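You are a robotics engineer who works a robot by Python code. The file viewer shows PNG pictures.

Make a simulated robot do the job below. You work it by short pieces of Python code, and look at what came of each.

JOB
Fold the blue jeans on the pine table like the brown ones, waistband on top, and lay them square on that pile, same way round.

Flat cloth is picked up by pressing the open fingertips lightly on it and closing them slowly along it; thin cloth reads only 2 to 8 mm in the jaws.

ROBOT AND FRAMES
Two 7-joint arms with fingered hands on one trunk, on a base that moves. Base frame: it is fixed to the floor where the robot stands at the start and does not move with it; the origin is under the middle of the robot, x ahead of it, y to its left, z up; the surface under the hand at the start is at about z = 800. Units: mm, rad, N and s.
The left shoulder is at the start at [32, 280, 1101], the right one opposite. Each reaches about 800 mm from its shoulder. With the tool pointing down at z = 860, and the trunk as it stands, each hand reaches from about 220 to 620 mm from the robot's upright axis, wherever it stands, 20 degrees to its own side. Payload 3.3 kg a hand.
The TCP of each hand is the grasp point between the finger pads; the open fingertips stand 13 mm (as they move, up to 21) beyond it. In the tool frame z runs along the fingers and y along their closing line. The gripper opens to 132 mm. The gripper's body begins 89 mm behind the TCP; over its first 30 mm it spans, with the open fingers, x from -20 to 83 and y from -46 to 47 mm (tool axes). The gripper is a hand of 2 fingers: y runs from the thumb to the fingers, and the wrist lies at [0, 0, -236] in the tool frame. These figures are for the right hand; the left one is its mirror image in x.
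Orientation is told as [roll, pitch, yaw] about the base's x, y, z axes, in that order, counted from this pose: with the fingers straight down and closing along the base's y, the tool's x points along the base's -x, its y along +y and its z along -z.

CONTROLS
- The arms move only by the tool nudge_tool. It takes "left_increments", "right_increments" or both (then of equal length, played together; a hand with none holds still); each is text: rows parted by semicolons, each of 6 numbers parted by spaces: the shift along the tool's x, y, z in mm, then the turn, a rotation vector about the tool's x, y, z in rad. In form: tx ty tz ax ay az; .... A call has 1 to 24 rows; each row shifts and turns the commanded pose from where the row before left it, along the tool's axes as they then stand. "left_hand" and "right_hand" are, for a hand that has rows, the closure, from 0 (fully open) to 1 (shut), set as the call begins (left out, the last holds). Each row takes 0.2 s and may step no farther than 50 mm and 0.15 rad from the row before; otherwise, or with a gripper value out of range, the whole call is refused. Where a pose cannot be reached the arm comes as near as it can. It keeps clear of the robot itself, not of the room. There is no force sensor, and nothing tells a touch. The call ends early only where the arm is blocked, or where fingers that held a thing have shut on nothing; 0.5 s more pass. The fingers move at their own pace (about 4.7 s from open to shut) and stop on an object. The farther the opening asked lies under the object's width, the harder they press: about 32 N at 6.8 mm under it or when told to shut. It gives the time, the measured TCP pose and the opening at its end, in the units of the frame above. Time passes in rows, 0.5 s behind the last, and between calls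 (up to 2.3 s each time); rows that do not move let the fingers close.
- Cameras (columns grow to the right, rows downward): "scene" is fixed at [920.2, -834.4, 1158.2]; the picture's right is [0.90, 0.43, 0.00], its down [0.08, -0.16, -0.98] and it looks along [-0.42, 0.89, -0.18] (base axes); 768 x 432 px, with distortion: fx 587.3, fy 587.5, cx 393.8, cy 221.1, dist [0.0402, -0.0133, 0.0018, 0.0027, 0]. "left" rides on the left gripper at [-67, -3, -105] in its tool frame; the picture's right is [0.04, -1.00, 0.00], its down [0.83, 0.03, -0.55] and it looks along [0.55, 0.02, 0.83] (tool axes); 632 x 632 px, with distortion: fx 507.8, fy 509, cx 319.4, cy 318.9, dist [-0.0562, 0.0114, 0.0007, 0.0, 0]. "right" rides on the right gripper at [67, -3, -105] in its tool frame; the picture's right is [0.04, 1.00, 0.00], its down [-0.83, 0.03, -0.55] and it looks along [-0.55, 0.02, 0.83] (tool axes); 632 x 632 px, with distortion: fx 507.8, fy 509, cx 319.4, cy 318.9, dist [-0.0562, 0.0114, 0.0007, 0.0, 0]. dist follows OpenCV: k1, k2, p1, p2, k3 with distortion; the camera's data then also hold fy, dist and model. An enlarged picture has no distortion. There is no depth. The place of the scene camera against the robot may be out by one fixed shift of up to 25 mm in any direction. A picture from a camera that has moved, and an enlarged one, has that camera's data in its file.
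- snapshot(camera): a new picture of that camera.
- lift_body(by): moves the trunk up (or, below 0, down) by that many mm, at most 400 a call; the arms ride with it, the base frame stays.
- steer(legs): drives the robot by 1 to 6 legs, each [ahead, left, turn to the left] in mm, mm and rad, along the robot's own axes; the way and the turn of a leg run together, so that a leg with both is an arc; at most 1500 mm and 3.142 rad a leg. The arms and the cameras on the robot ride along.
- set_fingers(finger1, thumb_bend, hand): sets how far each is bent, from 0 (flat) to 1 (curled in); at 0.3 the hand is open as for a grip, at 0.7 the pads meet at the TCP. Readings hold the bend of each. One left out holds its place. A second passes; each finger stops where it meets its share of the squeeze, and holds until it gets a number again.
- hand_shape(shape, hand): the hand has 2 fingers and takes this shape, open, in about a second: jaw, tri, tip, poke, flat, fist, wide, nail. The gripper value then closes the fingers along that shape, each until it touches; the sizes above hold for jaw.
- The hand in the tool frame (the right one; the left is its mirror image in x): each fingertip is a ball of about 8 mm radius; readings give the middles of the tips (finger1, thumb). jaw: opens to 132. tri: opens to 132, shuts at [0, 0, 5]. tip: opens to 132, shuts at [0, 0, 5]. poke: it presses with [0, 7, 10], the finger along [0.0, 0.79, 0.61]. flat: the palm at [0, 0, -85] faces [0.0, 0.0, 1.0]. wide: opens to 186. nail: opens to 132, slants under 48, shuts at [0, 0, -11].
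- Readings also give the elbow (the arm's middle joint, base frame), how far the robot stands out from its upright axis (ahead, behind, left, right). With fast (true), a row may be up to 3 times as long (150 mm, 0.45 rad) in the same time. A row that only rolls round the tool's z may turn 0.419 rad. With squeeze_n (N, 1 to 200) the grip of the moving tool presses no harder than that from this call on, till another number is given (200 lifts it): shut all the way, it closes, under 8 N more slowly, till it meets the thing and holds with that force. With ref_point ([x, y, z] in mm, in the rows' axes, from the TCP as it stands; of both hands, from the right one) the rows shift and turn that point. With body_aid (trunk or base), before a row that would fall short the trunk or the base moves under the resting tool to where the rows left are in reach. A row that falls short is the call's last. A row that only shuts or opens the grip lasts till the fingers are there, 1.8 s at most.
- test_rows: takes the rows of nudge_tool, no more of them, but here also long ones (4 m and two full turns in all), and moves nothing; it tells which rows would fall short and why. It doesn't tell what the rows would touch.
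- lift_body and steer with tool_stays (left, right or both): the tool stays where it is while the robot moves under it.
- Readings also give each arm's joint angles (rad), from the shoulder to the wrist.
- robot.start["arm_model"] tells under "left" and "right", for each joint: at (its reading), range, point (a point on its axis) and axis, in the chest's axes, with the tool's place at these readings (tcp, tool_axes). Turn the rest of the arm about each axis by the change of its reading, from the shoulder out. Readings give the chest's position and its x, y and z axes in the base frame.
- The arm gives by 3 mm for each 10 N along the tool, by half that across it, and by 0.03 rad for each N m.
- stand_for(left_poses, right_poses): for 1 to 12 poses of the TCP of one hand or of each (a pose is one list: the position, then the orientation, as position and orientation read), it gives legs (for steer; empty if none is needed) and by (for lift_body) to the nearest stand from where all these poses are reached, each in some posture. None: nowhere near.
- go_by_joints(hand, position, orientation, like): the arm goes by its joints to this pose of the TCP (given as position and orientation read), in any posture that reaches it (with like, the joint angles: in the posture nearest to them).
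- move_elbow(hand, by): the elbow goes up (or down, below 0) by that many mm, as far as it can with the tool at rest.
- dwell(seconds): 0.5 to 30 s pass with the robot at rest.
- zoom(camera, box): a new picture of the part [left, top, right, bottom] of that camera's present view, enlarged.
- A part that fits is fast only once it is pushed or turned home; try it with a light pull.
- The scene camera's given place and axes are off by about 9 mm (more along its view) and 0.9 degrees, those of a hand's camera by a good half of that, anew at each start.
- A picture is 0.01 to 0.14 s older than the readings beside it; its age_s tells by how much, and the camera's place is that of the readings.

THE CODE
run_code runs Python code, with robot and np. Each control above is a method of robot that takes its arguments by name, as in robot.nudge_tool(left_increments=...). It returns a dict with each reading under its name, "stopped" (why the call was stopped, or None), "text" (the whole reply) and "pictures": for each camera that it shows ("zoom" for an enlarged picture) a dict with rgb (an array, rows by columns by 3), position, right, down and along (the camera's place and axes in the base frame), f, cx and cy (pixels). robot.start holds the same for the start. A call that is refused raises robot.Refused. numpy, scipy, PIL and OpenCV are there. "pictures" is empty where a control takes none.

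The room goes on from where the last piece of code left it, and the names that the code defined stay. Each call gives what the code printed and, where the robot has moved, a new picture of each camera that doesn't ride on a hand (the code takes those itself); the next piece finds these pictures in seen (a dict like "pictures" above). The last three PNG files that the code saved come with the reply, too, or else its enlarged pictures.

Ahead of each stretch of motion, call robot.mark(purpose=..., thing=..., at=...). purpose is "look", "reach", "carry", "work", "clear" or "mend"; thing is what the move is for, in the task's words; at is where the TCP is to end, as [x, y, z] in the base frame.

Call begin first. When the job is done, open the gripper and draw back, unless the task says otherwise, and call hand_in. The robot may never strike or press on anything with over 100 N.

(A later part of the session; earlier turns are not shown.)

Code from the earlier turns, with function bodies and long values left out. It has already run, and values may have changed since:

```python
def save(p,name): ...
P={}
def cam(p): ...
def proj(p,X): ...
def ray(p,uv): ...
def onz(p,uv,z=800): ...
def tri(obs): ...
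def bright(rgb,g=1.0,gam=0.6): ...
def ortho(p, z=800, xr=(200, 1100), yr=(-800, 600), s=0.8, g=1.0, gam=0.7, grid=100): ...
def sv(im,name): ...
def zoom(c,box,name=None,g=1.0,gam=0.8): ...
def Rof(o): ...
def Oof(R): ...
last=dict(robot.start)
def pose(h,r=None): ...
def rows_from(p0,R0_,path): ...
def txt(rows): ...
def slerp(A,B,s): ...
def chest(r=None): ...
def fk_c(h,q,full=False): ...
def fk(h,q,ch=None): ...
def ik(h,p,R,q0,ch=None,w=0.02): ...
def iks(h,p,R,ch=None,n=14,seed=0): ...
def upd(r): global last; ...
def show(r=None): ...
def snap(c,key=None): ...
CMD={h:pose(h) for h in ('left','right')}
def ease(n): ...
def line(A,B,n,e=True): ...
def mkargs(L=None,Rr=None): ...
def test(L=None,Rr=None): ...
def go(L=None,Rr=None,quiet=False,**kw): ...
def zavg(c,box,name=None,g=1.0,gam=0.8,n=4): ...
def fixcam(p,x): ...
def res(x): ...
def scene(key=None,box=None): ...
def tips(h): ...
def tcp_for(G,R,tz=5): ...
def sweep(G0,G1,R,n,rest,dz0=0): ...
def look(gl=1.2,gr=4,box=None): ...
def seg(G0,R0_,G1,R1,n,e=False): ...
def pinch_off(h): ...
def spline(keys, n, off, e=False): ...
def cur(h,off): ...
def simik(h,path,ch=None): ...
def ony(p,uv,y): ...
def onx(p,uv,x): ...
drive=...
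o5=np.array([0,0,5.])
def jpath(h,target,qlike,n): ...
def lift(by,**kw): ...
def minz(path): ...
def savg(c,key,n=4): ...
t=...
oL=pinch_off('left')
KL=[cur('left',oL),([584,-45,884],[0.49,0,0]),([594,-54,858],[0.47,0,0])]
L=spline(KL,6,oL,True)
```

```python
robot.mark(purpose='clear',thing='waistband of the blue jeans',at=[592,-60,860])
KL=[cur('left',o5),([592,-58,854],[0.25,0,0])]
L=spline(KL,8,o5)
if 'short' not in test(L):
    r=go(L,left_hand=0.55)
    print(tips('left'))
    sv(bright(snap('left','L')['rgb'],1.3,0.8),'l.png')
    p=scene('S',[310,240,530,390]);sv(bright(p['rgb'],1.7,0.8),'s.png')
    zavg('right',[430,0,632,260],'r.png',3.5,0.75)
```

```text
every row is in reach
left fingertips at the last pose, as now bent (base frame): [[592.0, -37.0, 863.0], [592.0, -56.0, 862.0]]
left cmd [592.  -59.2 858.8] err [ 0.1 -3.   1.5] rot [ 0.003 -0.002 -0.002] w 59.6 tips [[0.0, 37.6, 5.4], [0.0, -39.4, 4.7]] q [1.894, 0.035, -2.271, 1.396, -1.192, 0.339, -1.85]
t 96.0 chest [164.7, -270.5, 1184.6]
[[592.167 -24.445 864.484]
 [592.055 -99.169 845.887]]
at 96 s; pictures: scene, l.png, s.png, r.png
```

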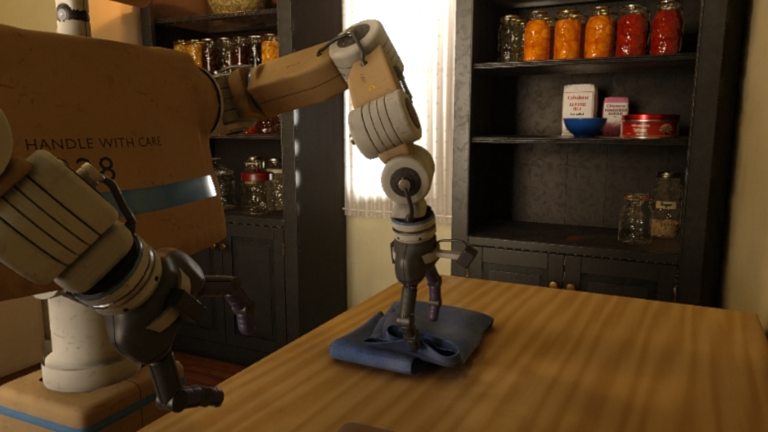

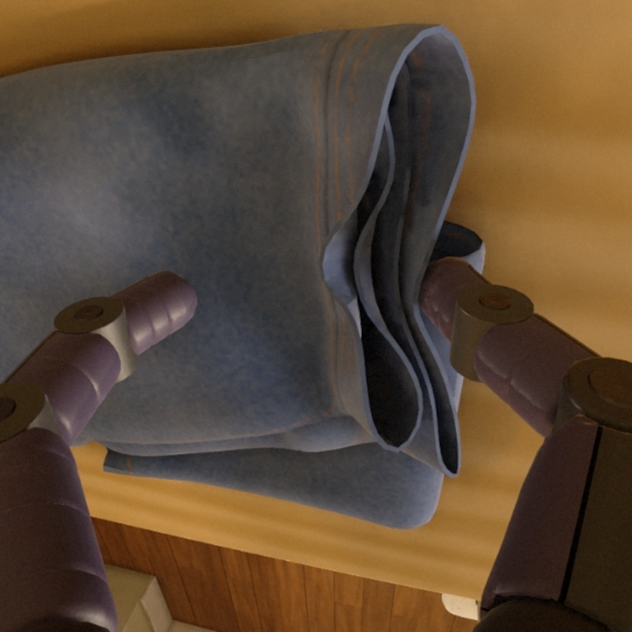

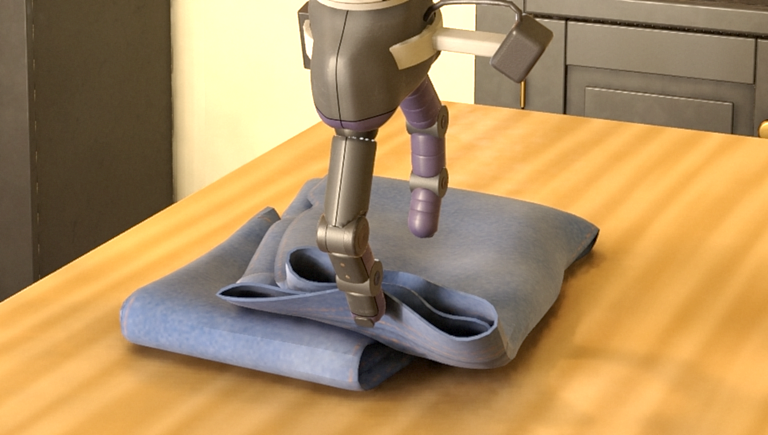

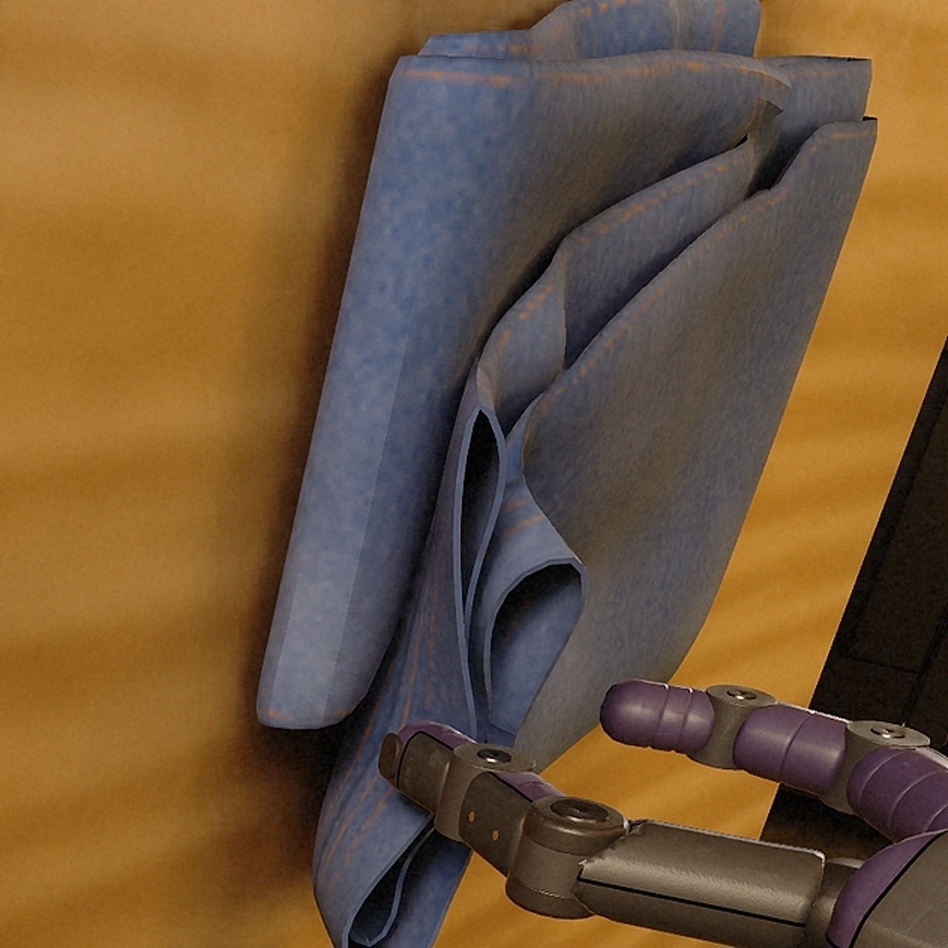

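```python
robot.mark(purpose='clear',thing='waistband of the blue jeans, stroked flat on the way out',at=[575,-150,930])
KL=[cur('left',o5),([583,-80,851],[0.02,0,0]),([577,-112,849],[-0.15,0,0]),([575,-145,850],[-0.22,0,0]),([575,-150,925],[-0.3,0,0])]
L=spline(KL,13,o5)
if 'short' not in test(L):
    r=go(L)
    print(tips('left'))
    sv(bright(snap('left','l12')['rgb'],1.3,0.8),'l.png')
    p=scene('S',[310,260,530,400]);sv(bright(p['rgb'],1.7,0.8),'s.png')
    zavg('right',[430,0,632,260],'r.png',3.5,0.75)
```

```text
every row is in reach
left fingertips at the last pose, as now bent (base frame): [[575.0, -117.0, 915.0], [575.0, -191.0, 938.0]]
left cmd [ 575.  -148.5  929.8] err [-0.3 -3.3  1.2] rot [ 0.003 -0.005  0.003] w 59.7 tips [[0.0, 37.6, 5.4], [0.4, -37.9, 5.0]] q [1.955, 0.396, -1.976, 1.682, -0.965, 0.363, -1.777]
t 99.1 chest [164.3, -270.2, 1184.6]
[[ 574.678 -117.426  914.833]
 [ 574.382 -189.505  937.308]]
at 99 s; pictures: scene, l.png, s.png, r.png
```

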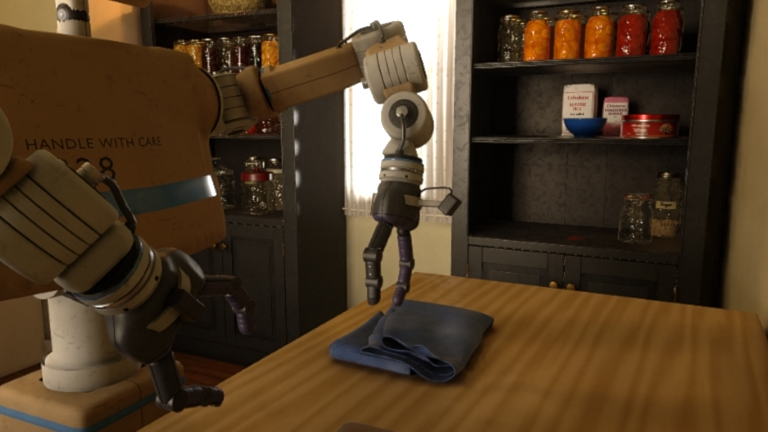

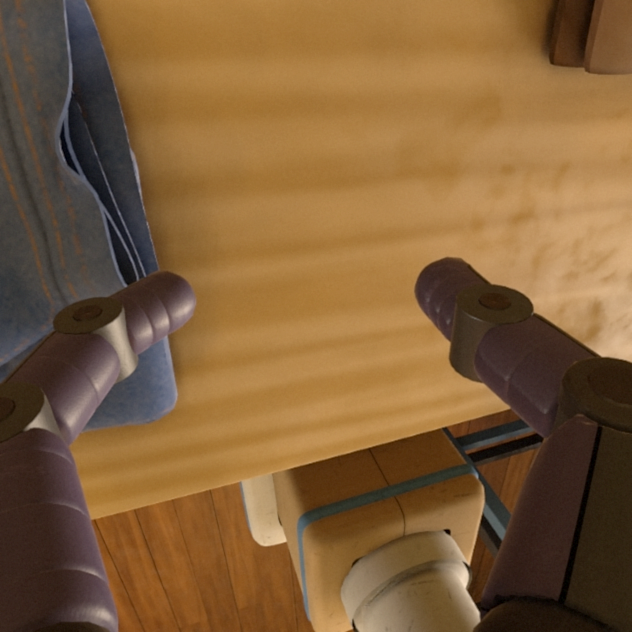

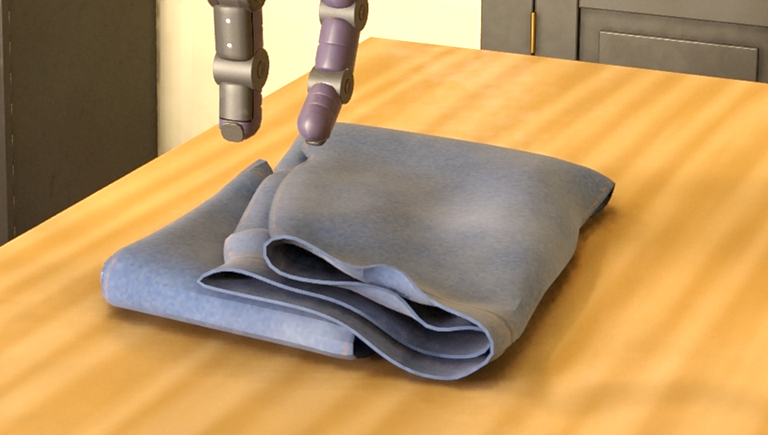

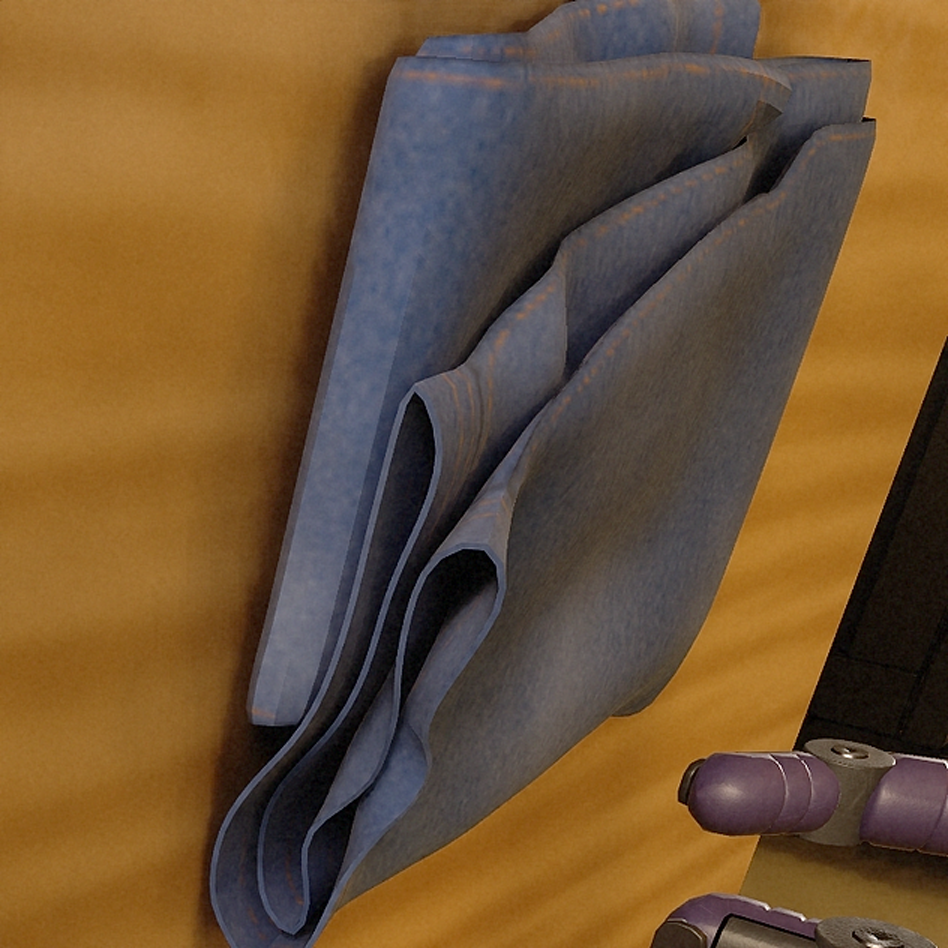

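```python
pt=dict(position=np.array([67,-3,-105.]),right=np.array([0.04,1,0.]),down=np.array([-0.83,0.03,-0.55]),along=np.array([-0.55,0.02,0.83]),f=507.8,fy=509,cx=319.4,cy=318.9,dist=np.array([-0.0562,0.0114,0.0007,0,0]))
for nm,tp,dk,pk in (('shut',None,[[233,328],[437,324]],[[93,403],[543,420]]),('59',[[181,310],[461,320]],[[125,330],[534,338]],[[5,430],[632,445]]),('132',[[45,309],[593,327]],[[8,325],[625,346]],None)):
    print(nm,'tips',None if tp is None else onx(pt,tp,0).round(),'distal',onx(pt,dk,10).round().tolist(),'prox',None if pk is None else onx(pt,pk,12).round().tolist())
p=scene('Sf',[110,255,290,432]);sv(bright(p['rgb'],2.2,0.8),'s.png')
print(proj(p,tips('right')),p['rgb'].shape)
c,C=chest()
for by in (-120,-60,0,25):
    ch=(c+[0,by+270,0],C)
    for h,G,rl in (('right',[570,-85,835],0.7),('left',[550,140,835],-0.7),('right',[570,-70,930],1.15),('left',[550,125,930],-1.15)):
        q,e,a,m,pts=ik(h,G,Rof([rl,0,0]),[1.7,0.8,-2,1.8,-0.6,0.4,1.2 if h=='right' else -2],ch);print(by,h,rl,round(e,1),round(m,2),q.round(2))
```

```text
shut tips None distal [[10.0, -18.0, -23.0], [10.0, 23.0, -19.0]] prox [[12.0, -36.0, -48.0], [12.0, 34.0, -48.0]]
59 tips [[  0. -34.  -2.]
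 [ -0.  34.  -2.]] distal [[10.0, -39.0, -25.0], [10.0, 42.0, -23.0]] prox [[12.0, -47.0, -54.0], [12.0, 46.0, -53.0]]
132 tips [[  0. -67.  -4.]
 [  0.  67.  -3.]] distal [[10.0, -62.0, -25.0], [10.0, 61.0, -25.0]] prox None
[[492.024 174.873]
 [414.534 351.15 ]] (435, 768, 3)
-120 right 0.7 0.0 0.63 [ 1.31  0.26 -1.56  1.37 -0.84  0.08  1.05]
-120 left -0.7 0.1 0.51 [ 1.45  0.99 -1.8   1.55 -0.81  0.51 -2.5 ]
-120 right 1.15 0.0 0.8 [ 1.13  0.44 -1.29  1.53 -0.67  0.25  0.95]
-120 left -1.15 0.1 0.58 [ 1.41  1.11 -1.75  1.5  -0.58  0.96 -2.42]
-60 right 0.7 0.0 0.63 [ 1.31  0.44 -1.56  1.49 -0.84  0.12  1.  ]
-60 left -0.7 0.0 0.64 [ 1.39  0.9  -1.72  1.64 -0.8   0.38 -2.36]
-60 right 1.15 0.0 0.79 [ 1.13  0.61 -1.29  1.6  -0.68  0.35  0.92]
-60 left -1.15 0.0 0.68 [ 1.3   1.05 -1.59  1.63 -0.55  0.77 -2.32]
0 right 0.7 0.0 0.62 [ 1.31  0.6  -1.57  1.55 -0.85  0.19  0.93]
0 left -0.7 0.0 0.68 [ 1.36  0.78 -1.67  1.68 -0.78  0.26 -2.25]
0 right 1.15 0.0 0.77 [ 1.13  0.76 -1.3   1.62 -0.69  0.48  0.88]
0 left -1.15 0.0 0.76 [ 1.24  0.94 -1.51  1.7  -0.53  0.61 -2.24]
25 right 0.7 0.0 0.61 [ 1.32  0.66 -1.57  1.56 -0.86  0.23  0.89]
25 left -0.7 0.0 0.69 [ 1.35  0.72 -1.66  1.68 -0.78  0.21 -2.2 ]
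25 right 1.15 0.0 0.77 [ 1.14  0.81 -1.31  1.61 -0.7   0.54  0.85]
25 left -1.15 0.0 0.79 [ 1.23  0.89 -1.49  1.72 -0.53  0.54 -2.21]
at 99 s; pictures: s.png
```

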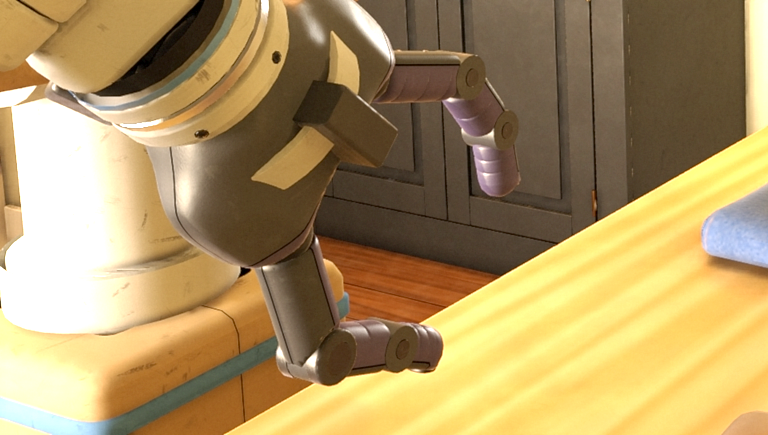

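```python
zq=zoom('left',[380,370,600,590],'l.png',1.8,0.75)
p=scene('Sg',[0,300,240,432]);sv(bright(p['rgb'],2.2,0.75),'s.png')
for z in (0,200,400,600):
    print(z,'bars',onz(P['l12'],[[448,432],[520,422],[475,468],[540,440],[500,550]],z).round().tolist())
for z in (150,250,350):
    print(z,'base',onz(P['l12'],[[242,485],[255,542]],z).round().tolist(),onz(P['left0'],[[295,150],[305,310],[555,130],[430,96]],z).round().tolist())
print('legs',onz(P['right0'],[[55,17],[55,33],[555,40],[555,55]],0).round())
r=robot.stand_for(right_poses=[[728,-545,880,1.1,0,0]],left_poses=[[708,-340,880,-1.1,0,0]]);print(r['text'])
```

```text
0 bars [[-608.0, -836.0, 0.0], [-660.0, -1127.0, 0.0], [-841.0, -973.0, 0.0], [-792.0, -1242.0, 0.0], [-1479.0, -1200.0, 0.0]]
200 bars [[-367.0, -698.0, 200.0], [-409.0, -932.0, 200.0], [-554.0, -809.0, 200.0], [-515.0, -1026.0, 200.0], [-1069.0, -992.0, 200.0]]
400 bars [[-125.0, -560.0, 400.0], [-157.0, -738.0, 400.0], [-268.0, -644.0, 400.0], [-238.0, -809.0, 400.0], [-659.0, -783.0, 400.0]]
600 bars [[116.0, -422.0, 600.0], [95.0, -544.0, 600.0], [19.0, -479.0, 600.0], [39.0, -592.0, 600.0], [-249.0, -574.0, 600.0]]
150 base [[-417.0, -142.0, 150.0], [-670.0, -147.0, 150.0]] [[150.0, 267.0, 150.0], [-223.0, 269.0, 150.0], [170.0, -241.0, 150.0], [239.0, 8.0, 150.0]]
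250 base [[-298.0, -140.0, 250.0], [-522.0, -145.0, 250.0]] [[176.0, 261.0, 250.0], [-159.0, 263.0, 250.0], [194.0, -197.0, 250.0], [257.0, 27.0, 250.0]]
350 base [[-178.0, -138.0, 350.0], [-373.0, -142.0, 350.0]] [[203.0, 255.0, 350.0], [-96.0, 257.0, 350.0], [219.0, -152.0, 350.0], [275.0, 47.0, 350.0]]
legs [[ 395. -652.    0.]
 [ 425. -659.    0.]
 [ 396.  402.    0.]
 [ 425.  410.    0.]]
legs: [[75.0, -75.0, 0.0]]
by: -100.0
at 99 s; pictures: scene, l.png, s.png
```

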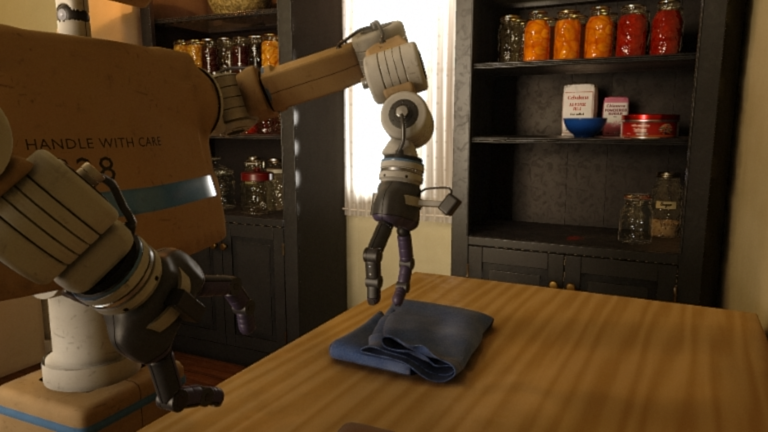

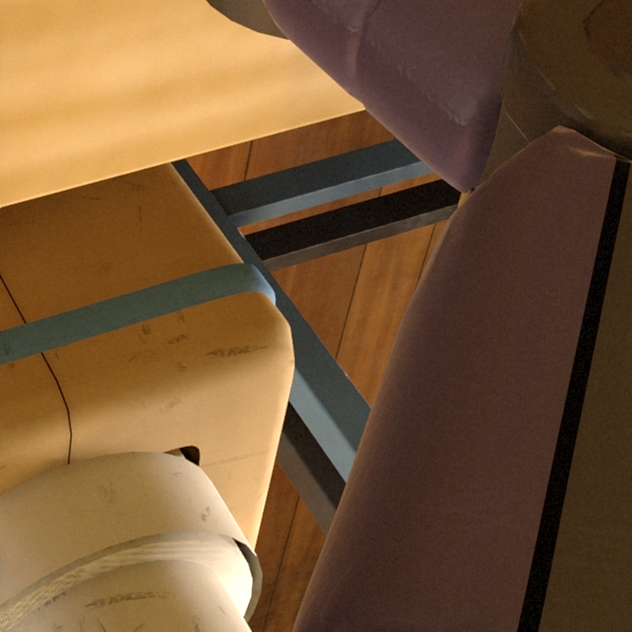

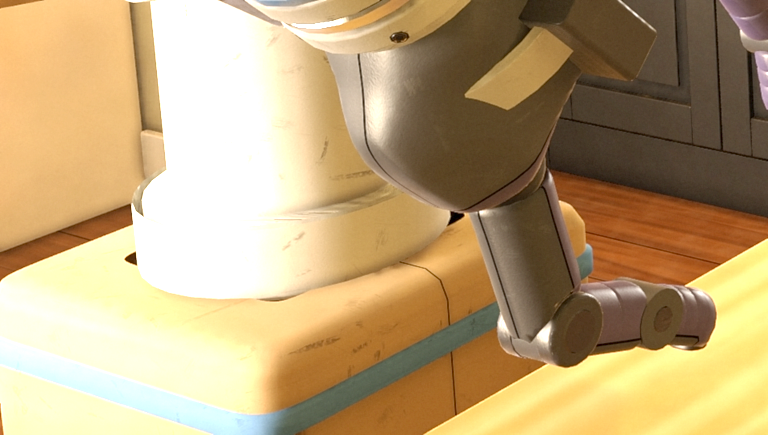

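```python
C0=np.array(robot.start['chest axes']).T
def chk(bx,by,low,items):
    ch=(np.array([bx+(17 if low else 11),by,1101 if low else 1185.]),C0 if low else chest()[1])
    for h,G,o in items:
        R=Rof(o);q,e,a,m,pts=ik(h,np.array(G)-R@o5,R,[1.5,0.7,-1.7,1.7,-0.7,0.4,1.0 if h=='right' else -2.2],ch);print(bx,by,low,h,G,round(e,1),round(m,2),q.round(2),pts[3].round())
for low in (0,1):
    chk(154,-120,low,[('right',[570,-95,835],[0.9,0,0]),('left',[550,150,835],[-0.9,0,0]),('right',[570,-70,940],[1.25,0,0]),('left',[550,125,940],[-1.25,0,0])])
    chk(215,-345,low,[('right',[728,-540,870],[1.2,0,0]),('left',[708,-345,870],[-1.2,0,0]),('right',[728,-620,900],[1.2,0,0]),('left',[708,-270,900],[-1.2,0,0])])
robot.mark(purpose='reach',thing='both ends of the folded blue jeans',at=[570,-100,840])
drive([[0,150,0]])
snap('left','l13');savg('right','r13')
sv(np.concatenate([bright(P['l13']['rgb'],1.3,0.8),bright(P['r13']['rgb'],3,0.75)],1),'lr.png')
sv(ortho(P['l13'],z=830,g=1.3,xr=(420,700),yr=(-180,220),s=2.6,grid=20),'o_l.png')
```

```text
154 -120 0 right [570, -95, 835] 0.0 0.71 [ 1.14  0.39 -1.42  1.41 -0.75  0.16  0.87] [ 435. -486. 1065.]
154 -120 0 left [550, 150, 835] 0.1 0.43 [ 1.4   1.02 -1.88  1.4  -0.64  0.79 -2.57] [ 351.  393. 1143.]
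154 -120 0 right [570, -70, 940] 0.0 0.84 [ 1.06  0.47 -1.24  1.53 -0.63  0.32  0.9 ] [ 420. -508. 1054.]
154 -120 0 left [550, 125, 940] 0.0 0.63 [ 1.38  1.12 -1.76  1.46 -0.45  1.07 -2.38] [ 327.  410. 1148.]
215 -345 0 right [728, -540, 870] 0.2 0.52 [ 1.27  0.5  -1.91  0.55 -0.18  1.37  0.92] [ 494. -742. 1090.]
215 -345 0 left [708, -345, 870] 0.0 0.74 [ 1.26  0.34 -1.78  0.96 -0.21  0.8  -2.13] [ 508.    5. 1087.]
215 -345 0 right [728, -620, 900] 3.4 0.25 [ 1.27  0.53 -1.95  0.28  0.01  1.65  1.08] [ 490. -749. 1088.]
215 -345 0 left [708, -270, 900] 0.0 0.79 [ 1.34  0.54 -1.78  1.08 -0.27  0.89 -2.15] [ 495.   61. 1111.]
154 -120 1 right [570, -95, 835] 0.0 0.69 [ 1.38  0.46 -1.45  1.62 -0.77  0.17  1.13] [ 453. -505. 1036.]
154 -120 1 left [550, 150, 835] 0.1 0.51 [ 1.62  1.14 -1.79  1.59 -0.84  0.78 -2.49] [ 334.  412. 1093.]
154 -120 1 right [570, -70, 940] 0.0 0.81 [ 1.27  0.52 -1.22  1.7  -0.64  0.28  1.15] [ 439. -523. 1015.]
154 -120 1 left [550, 125, 940] 0.1 0.72 [ 1.54  1.23 -1.6   1.62 -0.65  1.05 -2.28] [ 311.  424. 1089.]
215 -345 1 right [728, -540, 870] 0.1 0.77 [ 1.49  0.66 -1.73  0.86 -0.7   1.2   0.67] [ 493. -781. 1063.]
215 -345 1 left [708, -345, 870] 0.0 0.87 [ 1.42  0.47 -1.63  1.24 -0.39  0.67 -2.07] [ 514.   41. 1042.]
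215 -345 1 right [728, -620, 900] 0.1 0.52 [ 1.6   0.73 -2.01  0.75 -0.32  1.48  0.93] [ 481. -802. 1082.]
215 -345 1 left [708, -270, 900] 0.0 0.91 [ 1.49  0.66 -1.63  1.31 -0.46  0.8  -2.1 ] [ 493.   89. 1065.]
None 100.8 [152.4, -119.8, 0.004] L [574.123  -0.866 925.871] R [ 526.708 -248.892  927.065] 59.7 55.7
at 101 s; pictures: scene, lr.png, o_l.png
```

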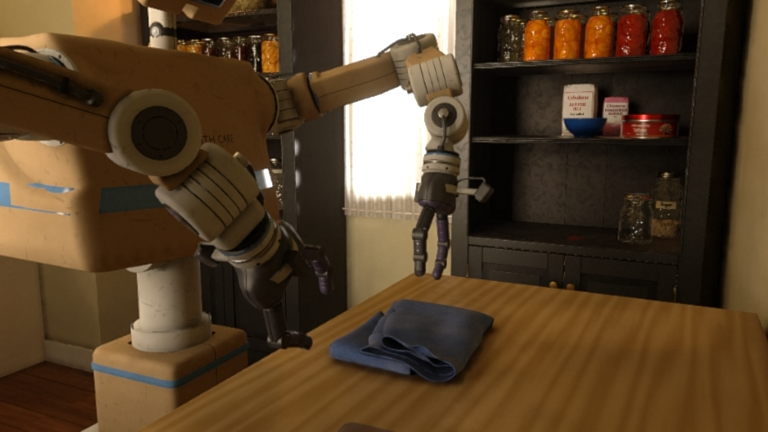

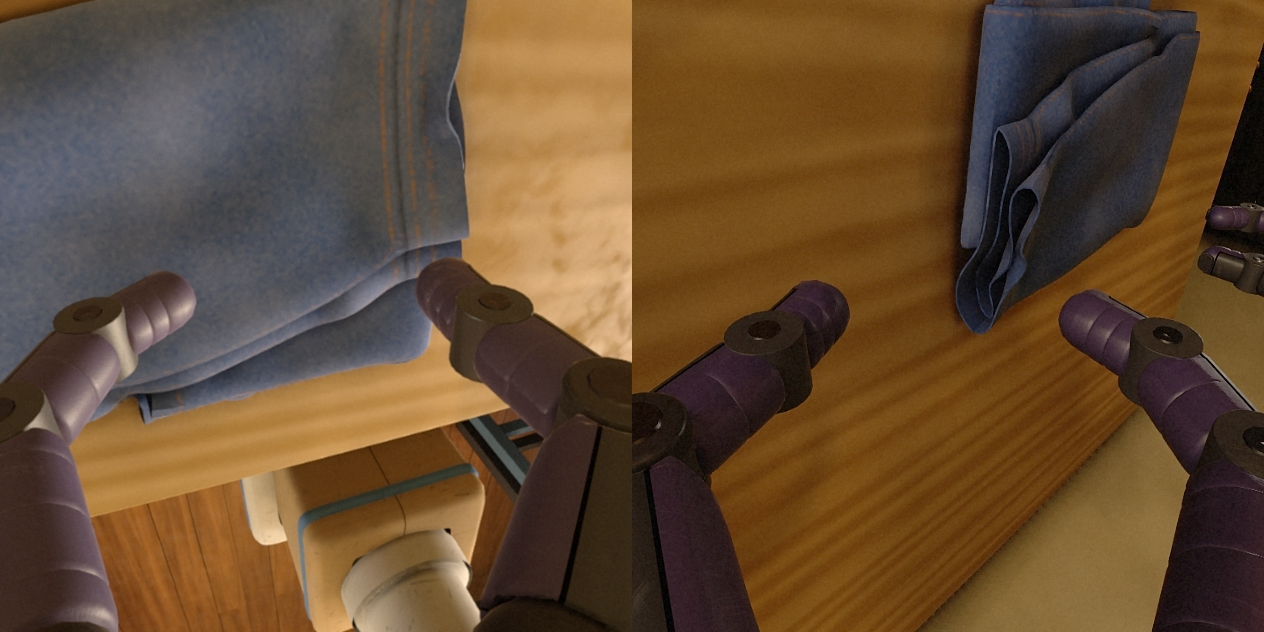

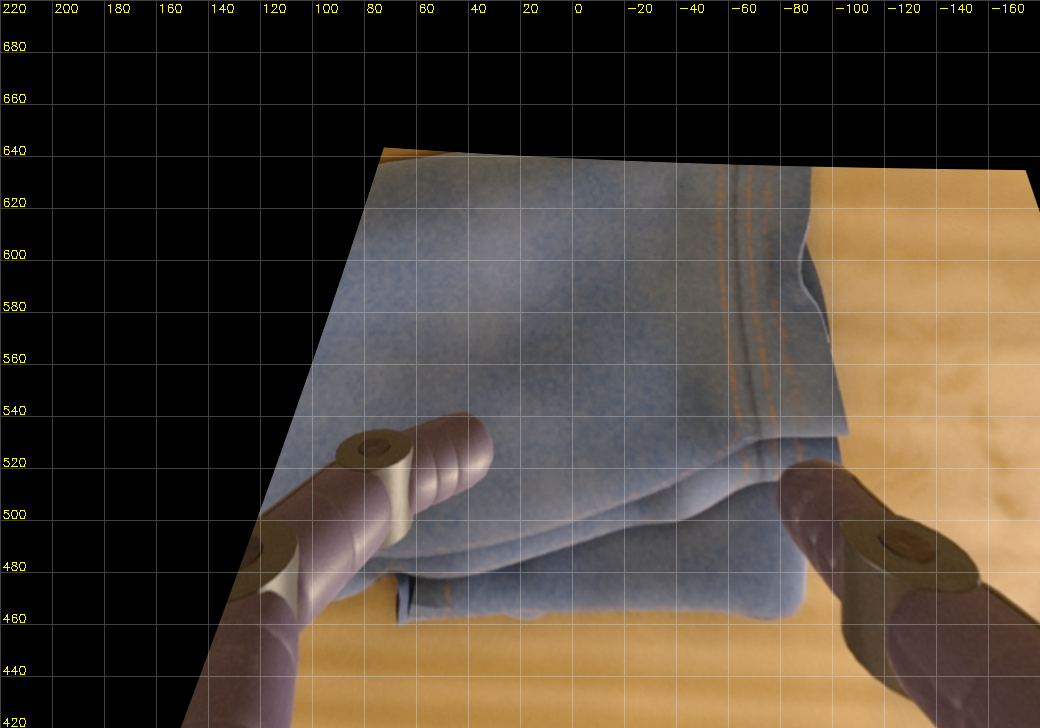

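```python
KL=[cur('left',o5),([562,95,940],[-0.6,0,0]),([550,170,938],[-0.9,0,0])]
KR=[cur('right',o5),([572,-112,936],[0.9,0,0])]
L=spline(KL,9,o5,True);Rr=spline(KR,9,o5,True)
if 'short' not in test(L,Rr):
    robot.mark(purpose='reach',thing='both ends of the folded blue jeans',at=[570,-100,840])
    go(L,Rr,left_hand=0.52,right_hand=0.52)
    snap('left','l14');savg('right','r14')
    print(tips('left'),tips('right'))
    sv(np.concatenate([bright(P['l14']['rgb'],1.3,0.8),bright(P['r14']['rgb'],3,0.75)],1),'lr.png')
    print('waist fold',onz(P['l14'],[[0,0]],820))
```

```text
every row is in reach
left fingertips at the last pose, as now bent (base frame): [[549.0, 190.0, 910.0], [549.0, 142.0, 970.0]]
right fingertips at the last pose, as now bent (base frame): [[567.0, -94.0, 968.0], [568.0, -138.0, 911.0]]
left cmd [550.  173.9 941.1] err [-0.9 -4.1  1.6] rot [ 0.006 -0.007  0.005] w 63.1 tips [[-0.8, 39.8, 5.1], [0.1, -39.8, 4.9]] q [1.824, 1.14, -2.047, 1.595, -0.75, 0.85, -2.429]
right cmd [ 572.  -115.9  939.1] err [-4.1 -5.   3.4] rot [ 0.015 -0.005  0.004] w 63.0 tips [[0.3, 40.1, 5.3], [0.0, -39.8, 5.2]] q [1.662, 0.536, -1.901, 1.726, -0.387, 0.304, 1.325]
t 103.7 chest [163.9, -118.2, 1185.0]
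[[550.035 190.756 908.485]
 [548.948 141.052 970.657]] [[ 567.343  -92.249  971.048]
 [ 568.154 -141.047  907.786]]
waist fold [[618.946 171.903 820.   ]]
at 104 s; pictures: scene, lr.png
```

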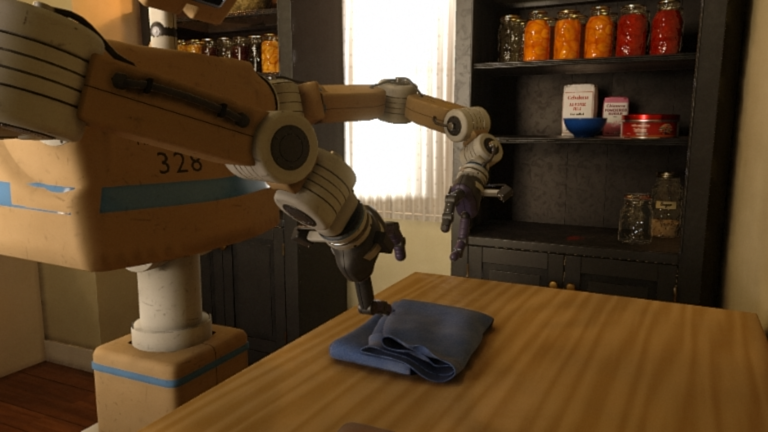

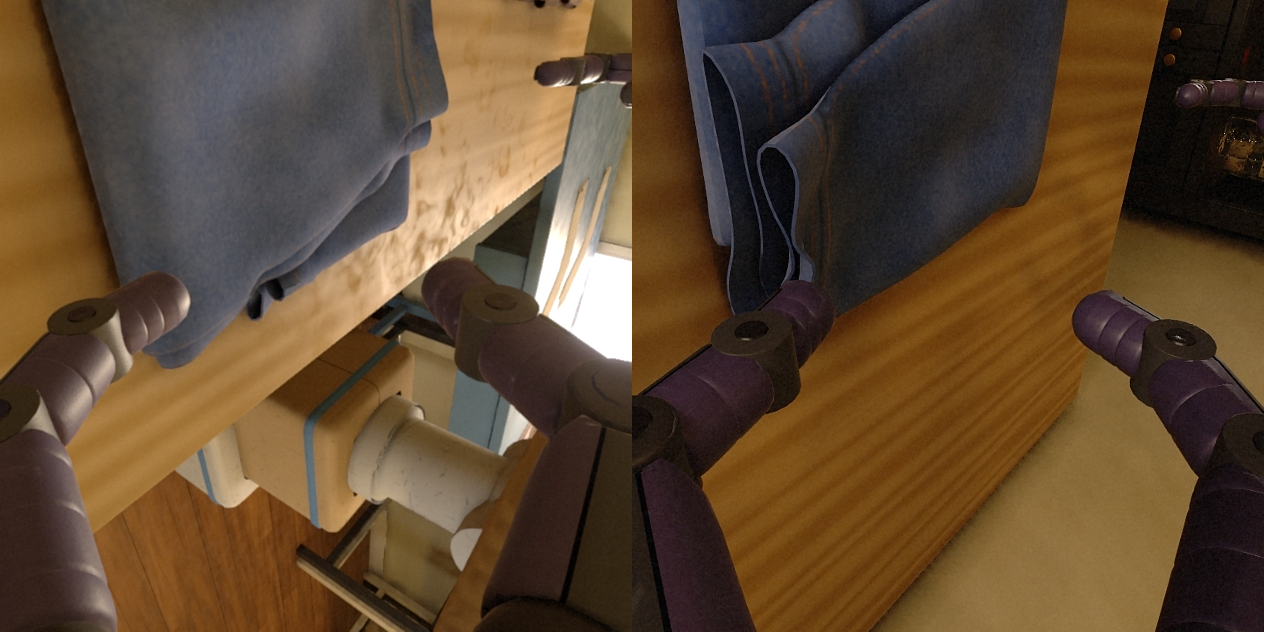

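```python
print('waist fold nose',onz(P['l14'],[[45,5],[75,130],[112,260]],815).round())
print('hem nose',onz(P['r14'],[[48,10],[65,130],[82,238]],810).round(),'band',onz(P['r14'],[[72,55],[127,152]],835).round())
print('table right edge',onz(P['l14'],[[592,20],[565,155]],800).round())
for z in (750,850,900):print(z,'bench top edge',onz(P['l14'],[[578,95],[540,270],[503,440]],z).round().tolist())
for z in (0,100,200):print(z,'bench low',onz(P['l14'],[[375,335],[405,303]],z).round().tolist(),onz(P['l13'],[[462,425],[520,490]],z).round().tolist())
lift(-85)
snap('left','l15');savg('right','r15');print(tips('left'),tips('right'))
sv(np.concatenate([bright(P['l15']['rgb'],1.3,0.8),bright(P['r15']['rgb'],3.5,0.75)],1),'lr.png')
p=scene('S',[300,260,540,410]);sv(bright(p['rgb'],1.7,0.8),'s.png')
```

```text
waist fold nose [[617. 155. 815.]
 [575. 157. 815.]
 [521. 157. 815.]]
hem nose [[ 510. -105.  810.]
 [ 550. -107.  810.]
 [ 594. -110.  810.]] band [[ 522. -113.  835.]
 [ 556.  -98.  835.]]
table right edge [[ 573. -637.  800.]
 [ 379. -635.  800.]]
750 bench top edge [[436.0, -852.0, 750.0], [68.0, -834.0, 750.0], [-473.0, -834.0, 750.0]]
850 bench top edge [[504.0, -431.0, 850.0], [277.0, -419.0, 850.0], [-58.0, -419.0, 850.0]]
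900 bench top edge [[538.0, -220.0, 900.0], [381.0, -212.0, 900.0], [150.0, -212.0, 900.0]]
0 bench low [[-687.0, -1316.0, 0.0], [-648.0, -1572.0, -0.0]] [[-595.0, -738.0, 0.0], [-1072.0, -1069.0, 0.0]]
100 bench low [[-558.0, -1161.0, 100.0], [-523.0, -1392.0, 100.0]] [[-476.0, -664.0, 100.0], [-906.0, -963.0, 100.0]]
200 bench low [[-430.0, -1006.0, 200.0], [-399.0, -1211.0, 200.0]] [[-356.0, -589.0, 200.0], [-740.0, -856.0, 200.0]]
None 105.4 [170.3, -118.3, 1100.1] [0.9979, 0.0045, -0.064] [549.2 169.2 858.8] [ 567.3 -120.7  857.9]
[[549.896 189.983 824.474]
 [549.243 140.593 886.902]] [[ 566.913  -91.878  886.278]
 [ 567.333 -141.056  823.307]]
at 105 s; pictures: scene, lr.png, s.png
```

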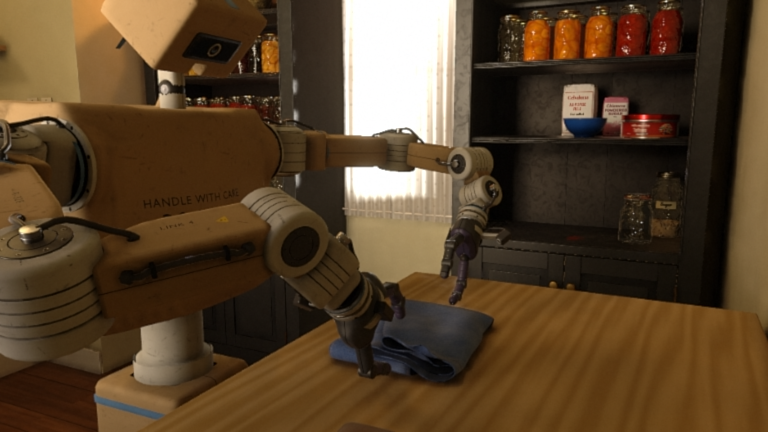

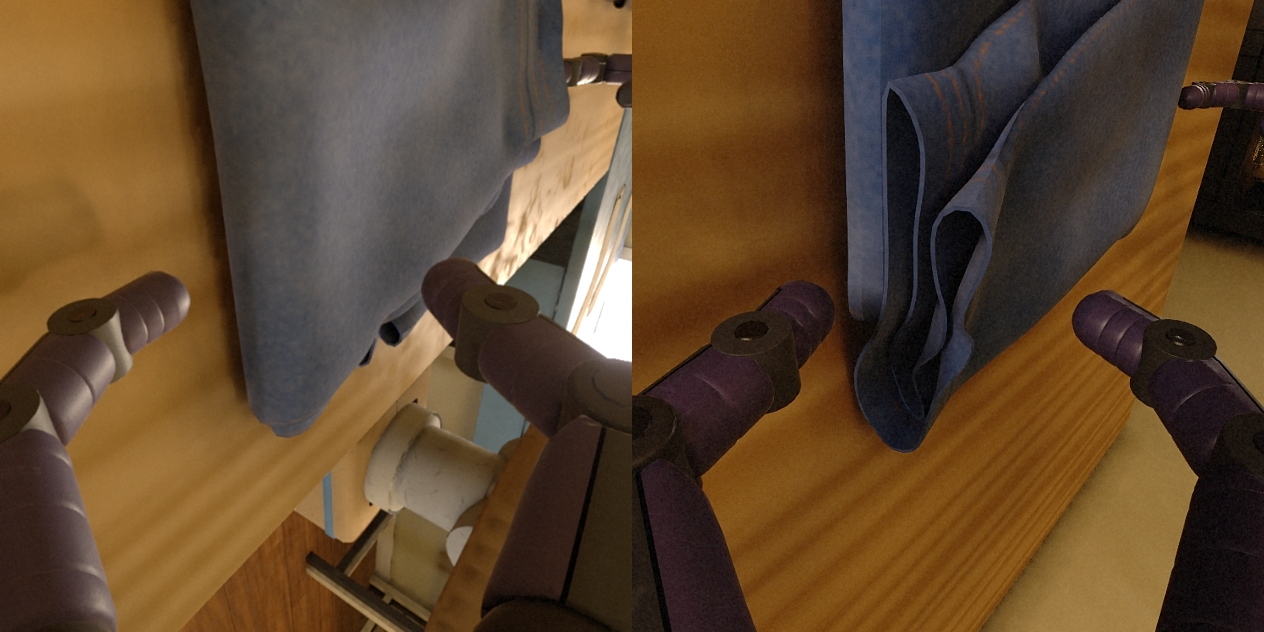

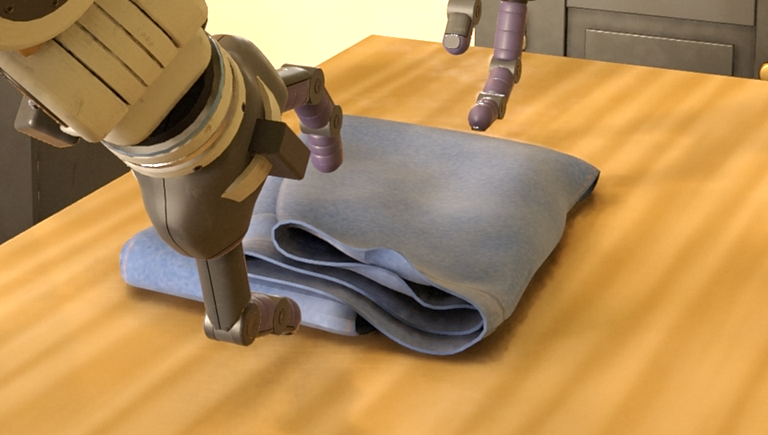

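```python
def line_yz(pa,uva,pb,uvb):
    A=[];b=[]
    for p,uv in((pa,uva),(pb,uvb)):
        c,d=ray(p,[uv]);d=d[0];n=np.array([d[2],-d[1]]);A.append(n);b.append(n@c[1:])
    return np.linalg.solve(A,b)
print('bench edge y,z',line_yz(P['l14'],[540,270],P['l15'],[583,240]))
ERR={h:pose(h)[0]-CMD[h][0] for h in CMD};print(ERR)
def lowoff(h,half): return np.array([0,half if h=='left' else -half,5.])
def lowpath(h,keys,n,half0,half1=None,nclose=None):
    # keys: (lower tip centre, roll); the half separation runs from half0 to half1 over nclose rows
    G=np.array([list(k[0])+[k[1]] for k in keys],float);u=np.linspace(0,1,len(keys));out=[]
    for i in range(1,n+1):
        v=np.array([np.interp(i/n,u,G[:,j]) for j in range(4)]);R=Rof([v[3],0,0])
        hf=half0 if half1 is None else half0+(half1-half0)*min(1,i/nclose)
        out.append((v[:3]-R@lowoff(h,hf)-ERR[h],R))
    return out
L=lowpath('left',[(tips('left')[0],-0.9),([551,180,810],-0.9),([552,169,809],-0.9),([552,157,809],-0.9)],6,39.8)
Rr=lowpath('right',[(tips('right')[1],0.885),([573,-131,810],0.885),([573,-120,809],0.885),([573,-109,809],0.885)],6,39.8)
if 'short' not in test(L,Rr):
    go(L,Rr)
    print(tips('left'),tips('right'))
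    look(gr=3.5,gl=1.3,box=[300,260,540,410])
```

```text
bench edge y,z [-880.506  738.676]
{'left': array([-0.9  , -4.117,  1.592]), 'right': array([-4.1  , -4.983,  3.392])}
every row is in reach
left fingertips at the last pose, as now bent (base frame): [[553.0, 158.0, 808.0], [552.0, 108.0, 870.0]]
right fingertips at the last pose, as now bent (base frame): [[573.0, -58.0, 872.0], [573.0, -108.0, 809.0]]
left cmd [552.9 140.3 841.7] err [-0.2 -3.3  1. ] rot [ 0.005 -0.012  0.005] w 63.1 tips [[-0.8, 39.8, 5.1], [0.1, -39.8, 4.9]] q [1.497, 1.131, -1.573, 1.646, -0.925, 0.684, -2.463]
right cmd [577.1 -82.7 839.6] err [-4.  -4.9  3.7] rot [ 0.019 -0.009  0.005] w 63.2 tips [[0.3, 40.1, 5.3], [0.0, -39.8, 5.2]] q [1.299, 0.424, -1.285, 1.607, -0.909, 0.112, 1.075]
t 107.0 chest [170.5, -118.2, 1100.0]
[[553.806 157.922 808.47 ]
 [552.408 108.28  870.684]] [[ 572.401  -58.638  871.529]
 [ 573.513 -108.127  808.81 ]]
at 107 s; pictures: scene, lr.png, s.png
```

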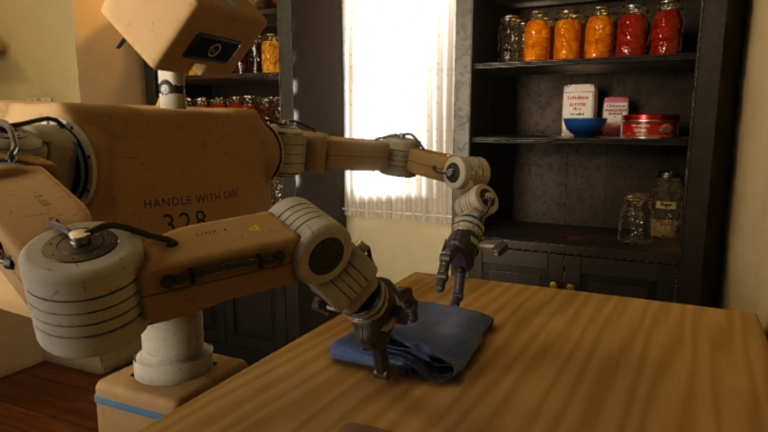

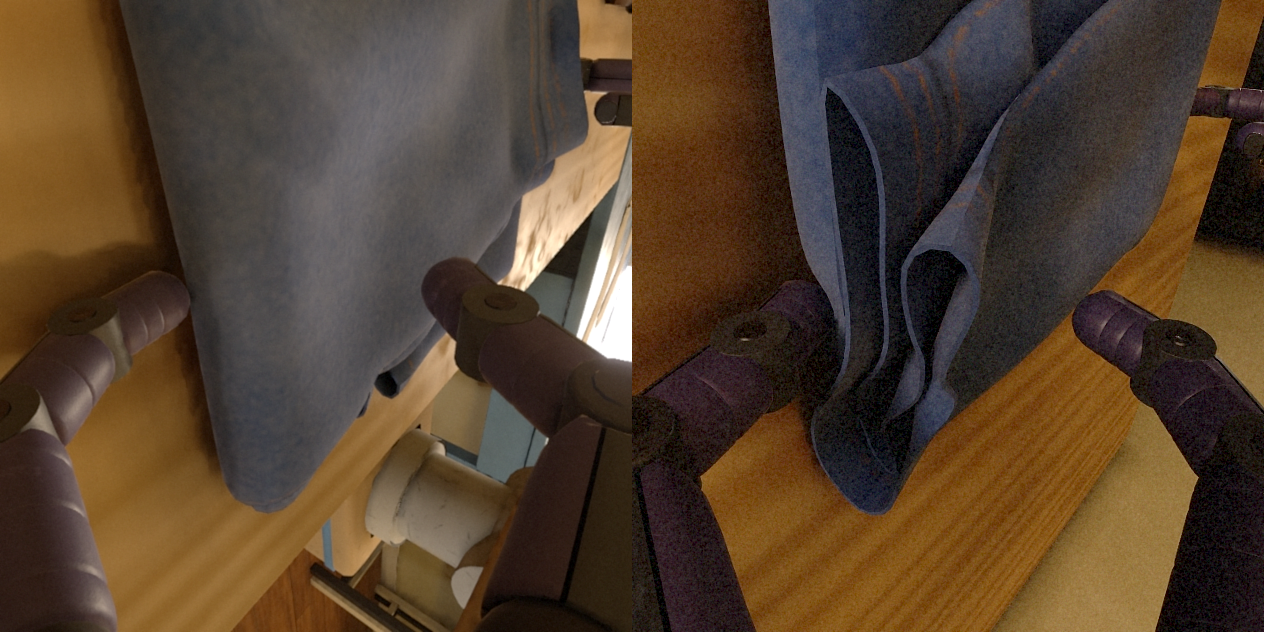

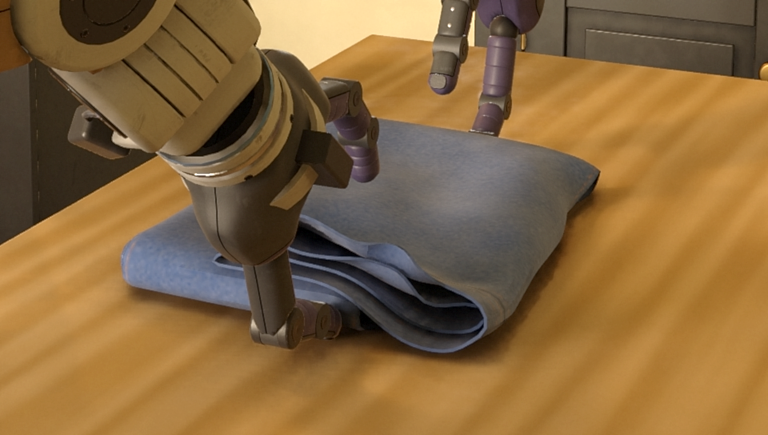

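```python
L=lowpath('left',[([552,157,809],-0.9),([552,148,807.5],-0.9),([552,138,807.5],-0.9)],4,39.8)
Rr=lowpath('right',[([573,-109,809],0.885),([573,-101,807.5],0.885),([573,-93,807.5],0.885)],4,39.8)
go(L,Rr)
print(tips('left'),tips('right'))
look(gr=3.5,gl=1.3,box=[300,260,540,410])
```

```text
left cmd [552.9 121.3 840.2] err [-0.6 -3.4  1.5] rot [ 0.008 -0.012  0.005] w 61.8 tips [[0.3, 37.9, 6.3], [0.1, -39.8, 4.9]] q [1.477, 1.108, -1.552, 1.691, -0.895, 0.634, -2.403]
right cmd [577.1 -66.7 838.1] err [-3.6 -5.3  4.7] rot [ 0.017 -0.009  0.005] w 62.6 tips [[0.3, 40.1, 5.3], [-0.4, -38.9, 4.6]] q [1.304, 0.375, -1.292, 1.574, -0.906, 0.094, 1.08]
t 108.3 chest [170.1, -118.1, 1100.0]
[[552.307 136.793 808.245]
 [552.009  89.096 869.598]] [[572.801 -42.981 870.971]
 [574.303 -92.507 809.433]]
at 108 s; pictures: scene, lr.png, s.png
```

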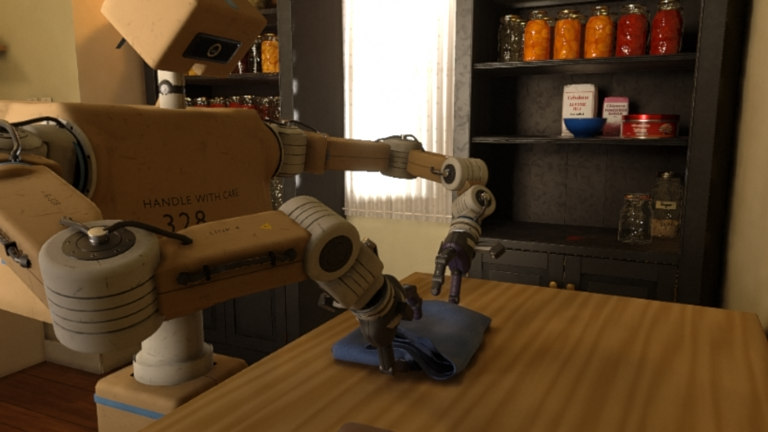

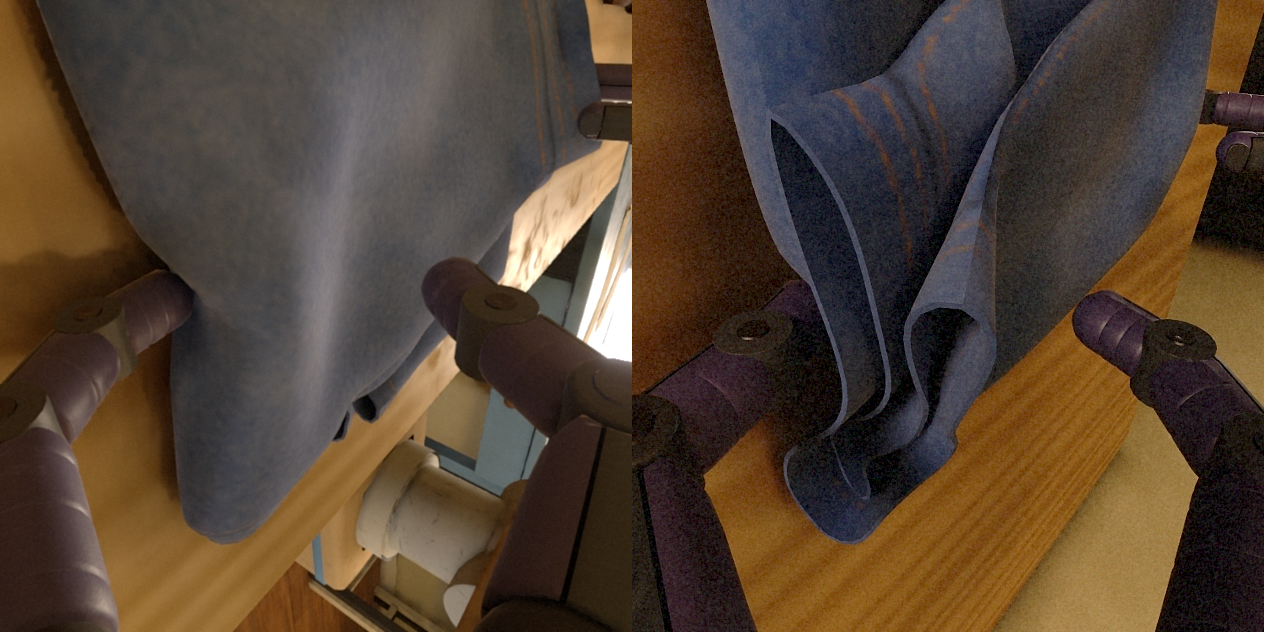

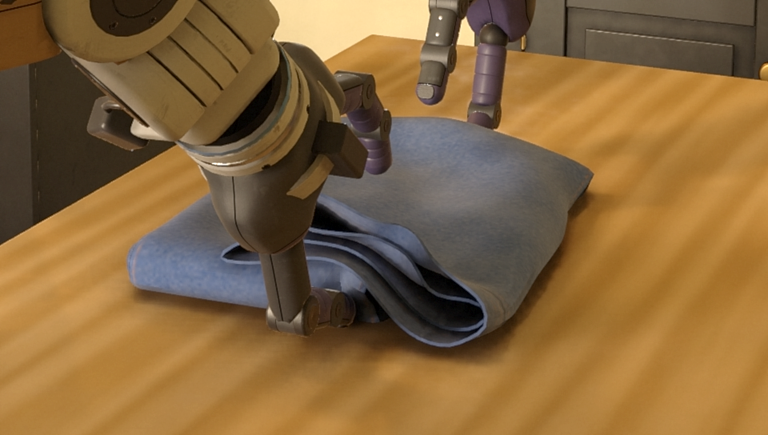

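```python
robot.mark(purpose='carry',thing='folded blue jeans, gripped at both ends',at=[573,-82,822])
L=lowpath('left',[([552,138,808.5],-0.9),([552,135,810],-0.9),([552,133,811],-0.9),([552,133,811],-0.9)],14,39.8,12,11)
Rr=lowpath('right',[([573,-93,808.5],0.885),([573,-89,810],0.885),([573,-86,811],0.885),([573,-86,811],0.885)],14,39.8,12,11)
if 'short' not in test(L,Rr):
    go(L,Rr,left_hand=1,right_hand=1)
    print(tips('left'),tips('right'),last['left_bend'],last['right_bend'])
    look(gr=3.5,gl=1.3,box=[300,260,540,410])
```

```text
every row is in reach
left fingertips at the last pose, as now bent (base frame): [[553.0, 150.0, 789.0], [552.0, 101.0, 850.0]]
right fingertips at the last pose, as now bent (base frame): [[573.0, -52.0, 852.0], [574.0, -101.0, 790.0]]
left cmd [552.9 133.6 821.9] err [ 0.3 -4.6  2.9] rot [ 0.005 -0.014  0.005] w 4.7 tips [[-0.1, 10.1, 4.1], [0.1, -11.0, 6.3]] q [1.447, 1.107, -1.574, 1.637, -0.881, 0.654, -2.468]
right cmd [577.1 -77.3 820.1] err [-4.6 -1.7  4.3] rot [ 0.023 -0.009  0.007] w 10.2 tips [[-0.9, 16.6, 5.9], [-0.4, -7.8, 3.4]] q [1.262, 0.394, -1.304, 1.564, -0.878, 0.099, 1.028]
t 111.2 chest [170.0, -118.0, 1100.0]
[[553.431 132.12  814.358]
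 [553.094 117.203 829.44 ]] [[573.211 -64.129 833.863]
 [572.989 -81.116 816.163]] [0.69, 0.7] [0.65, 0.69]
at 111 s; pictures: scene, lr.png, s.png
```

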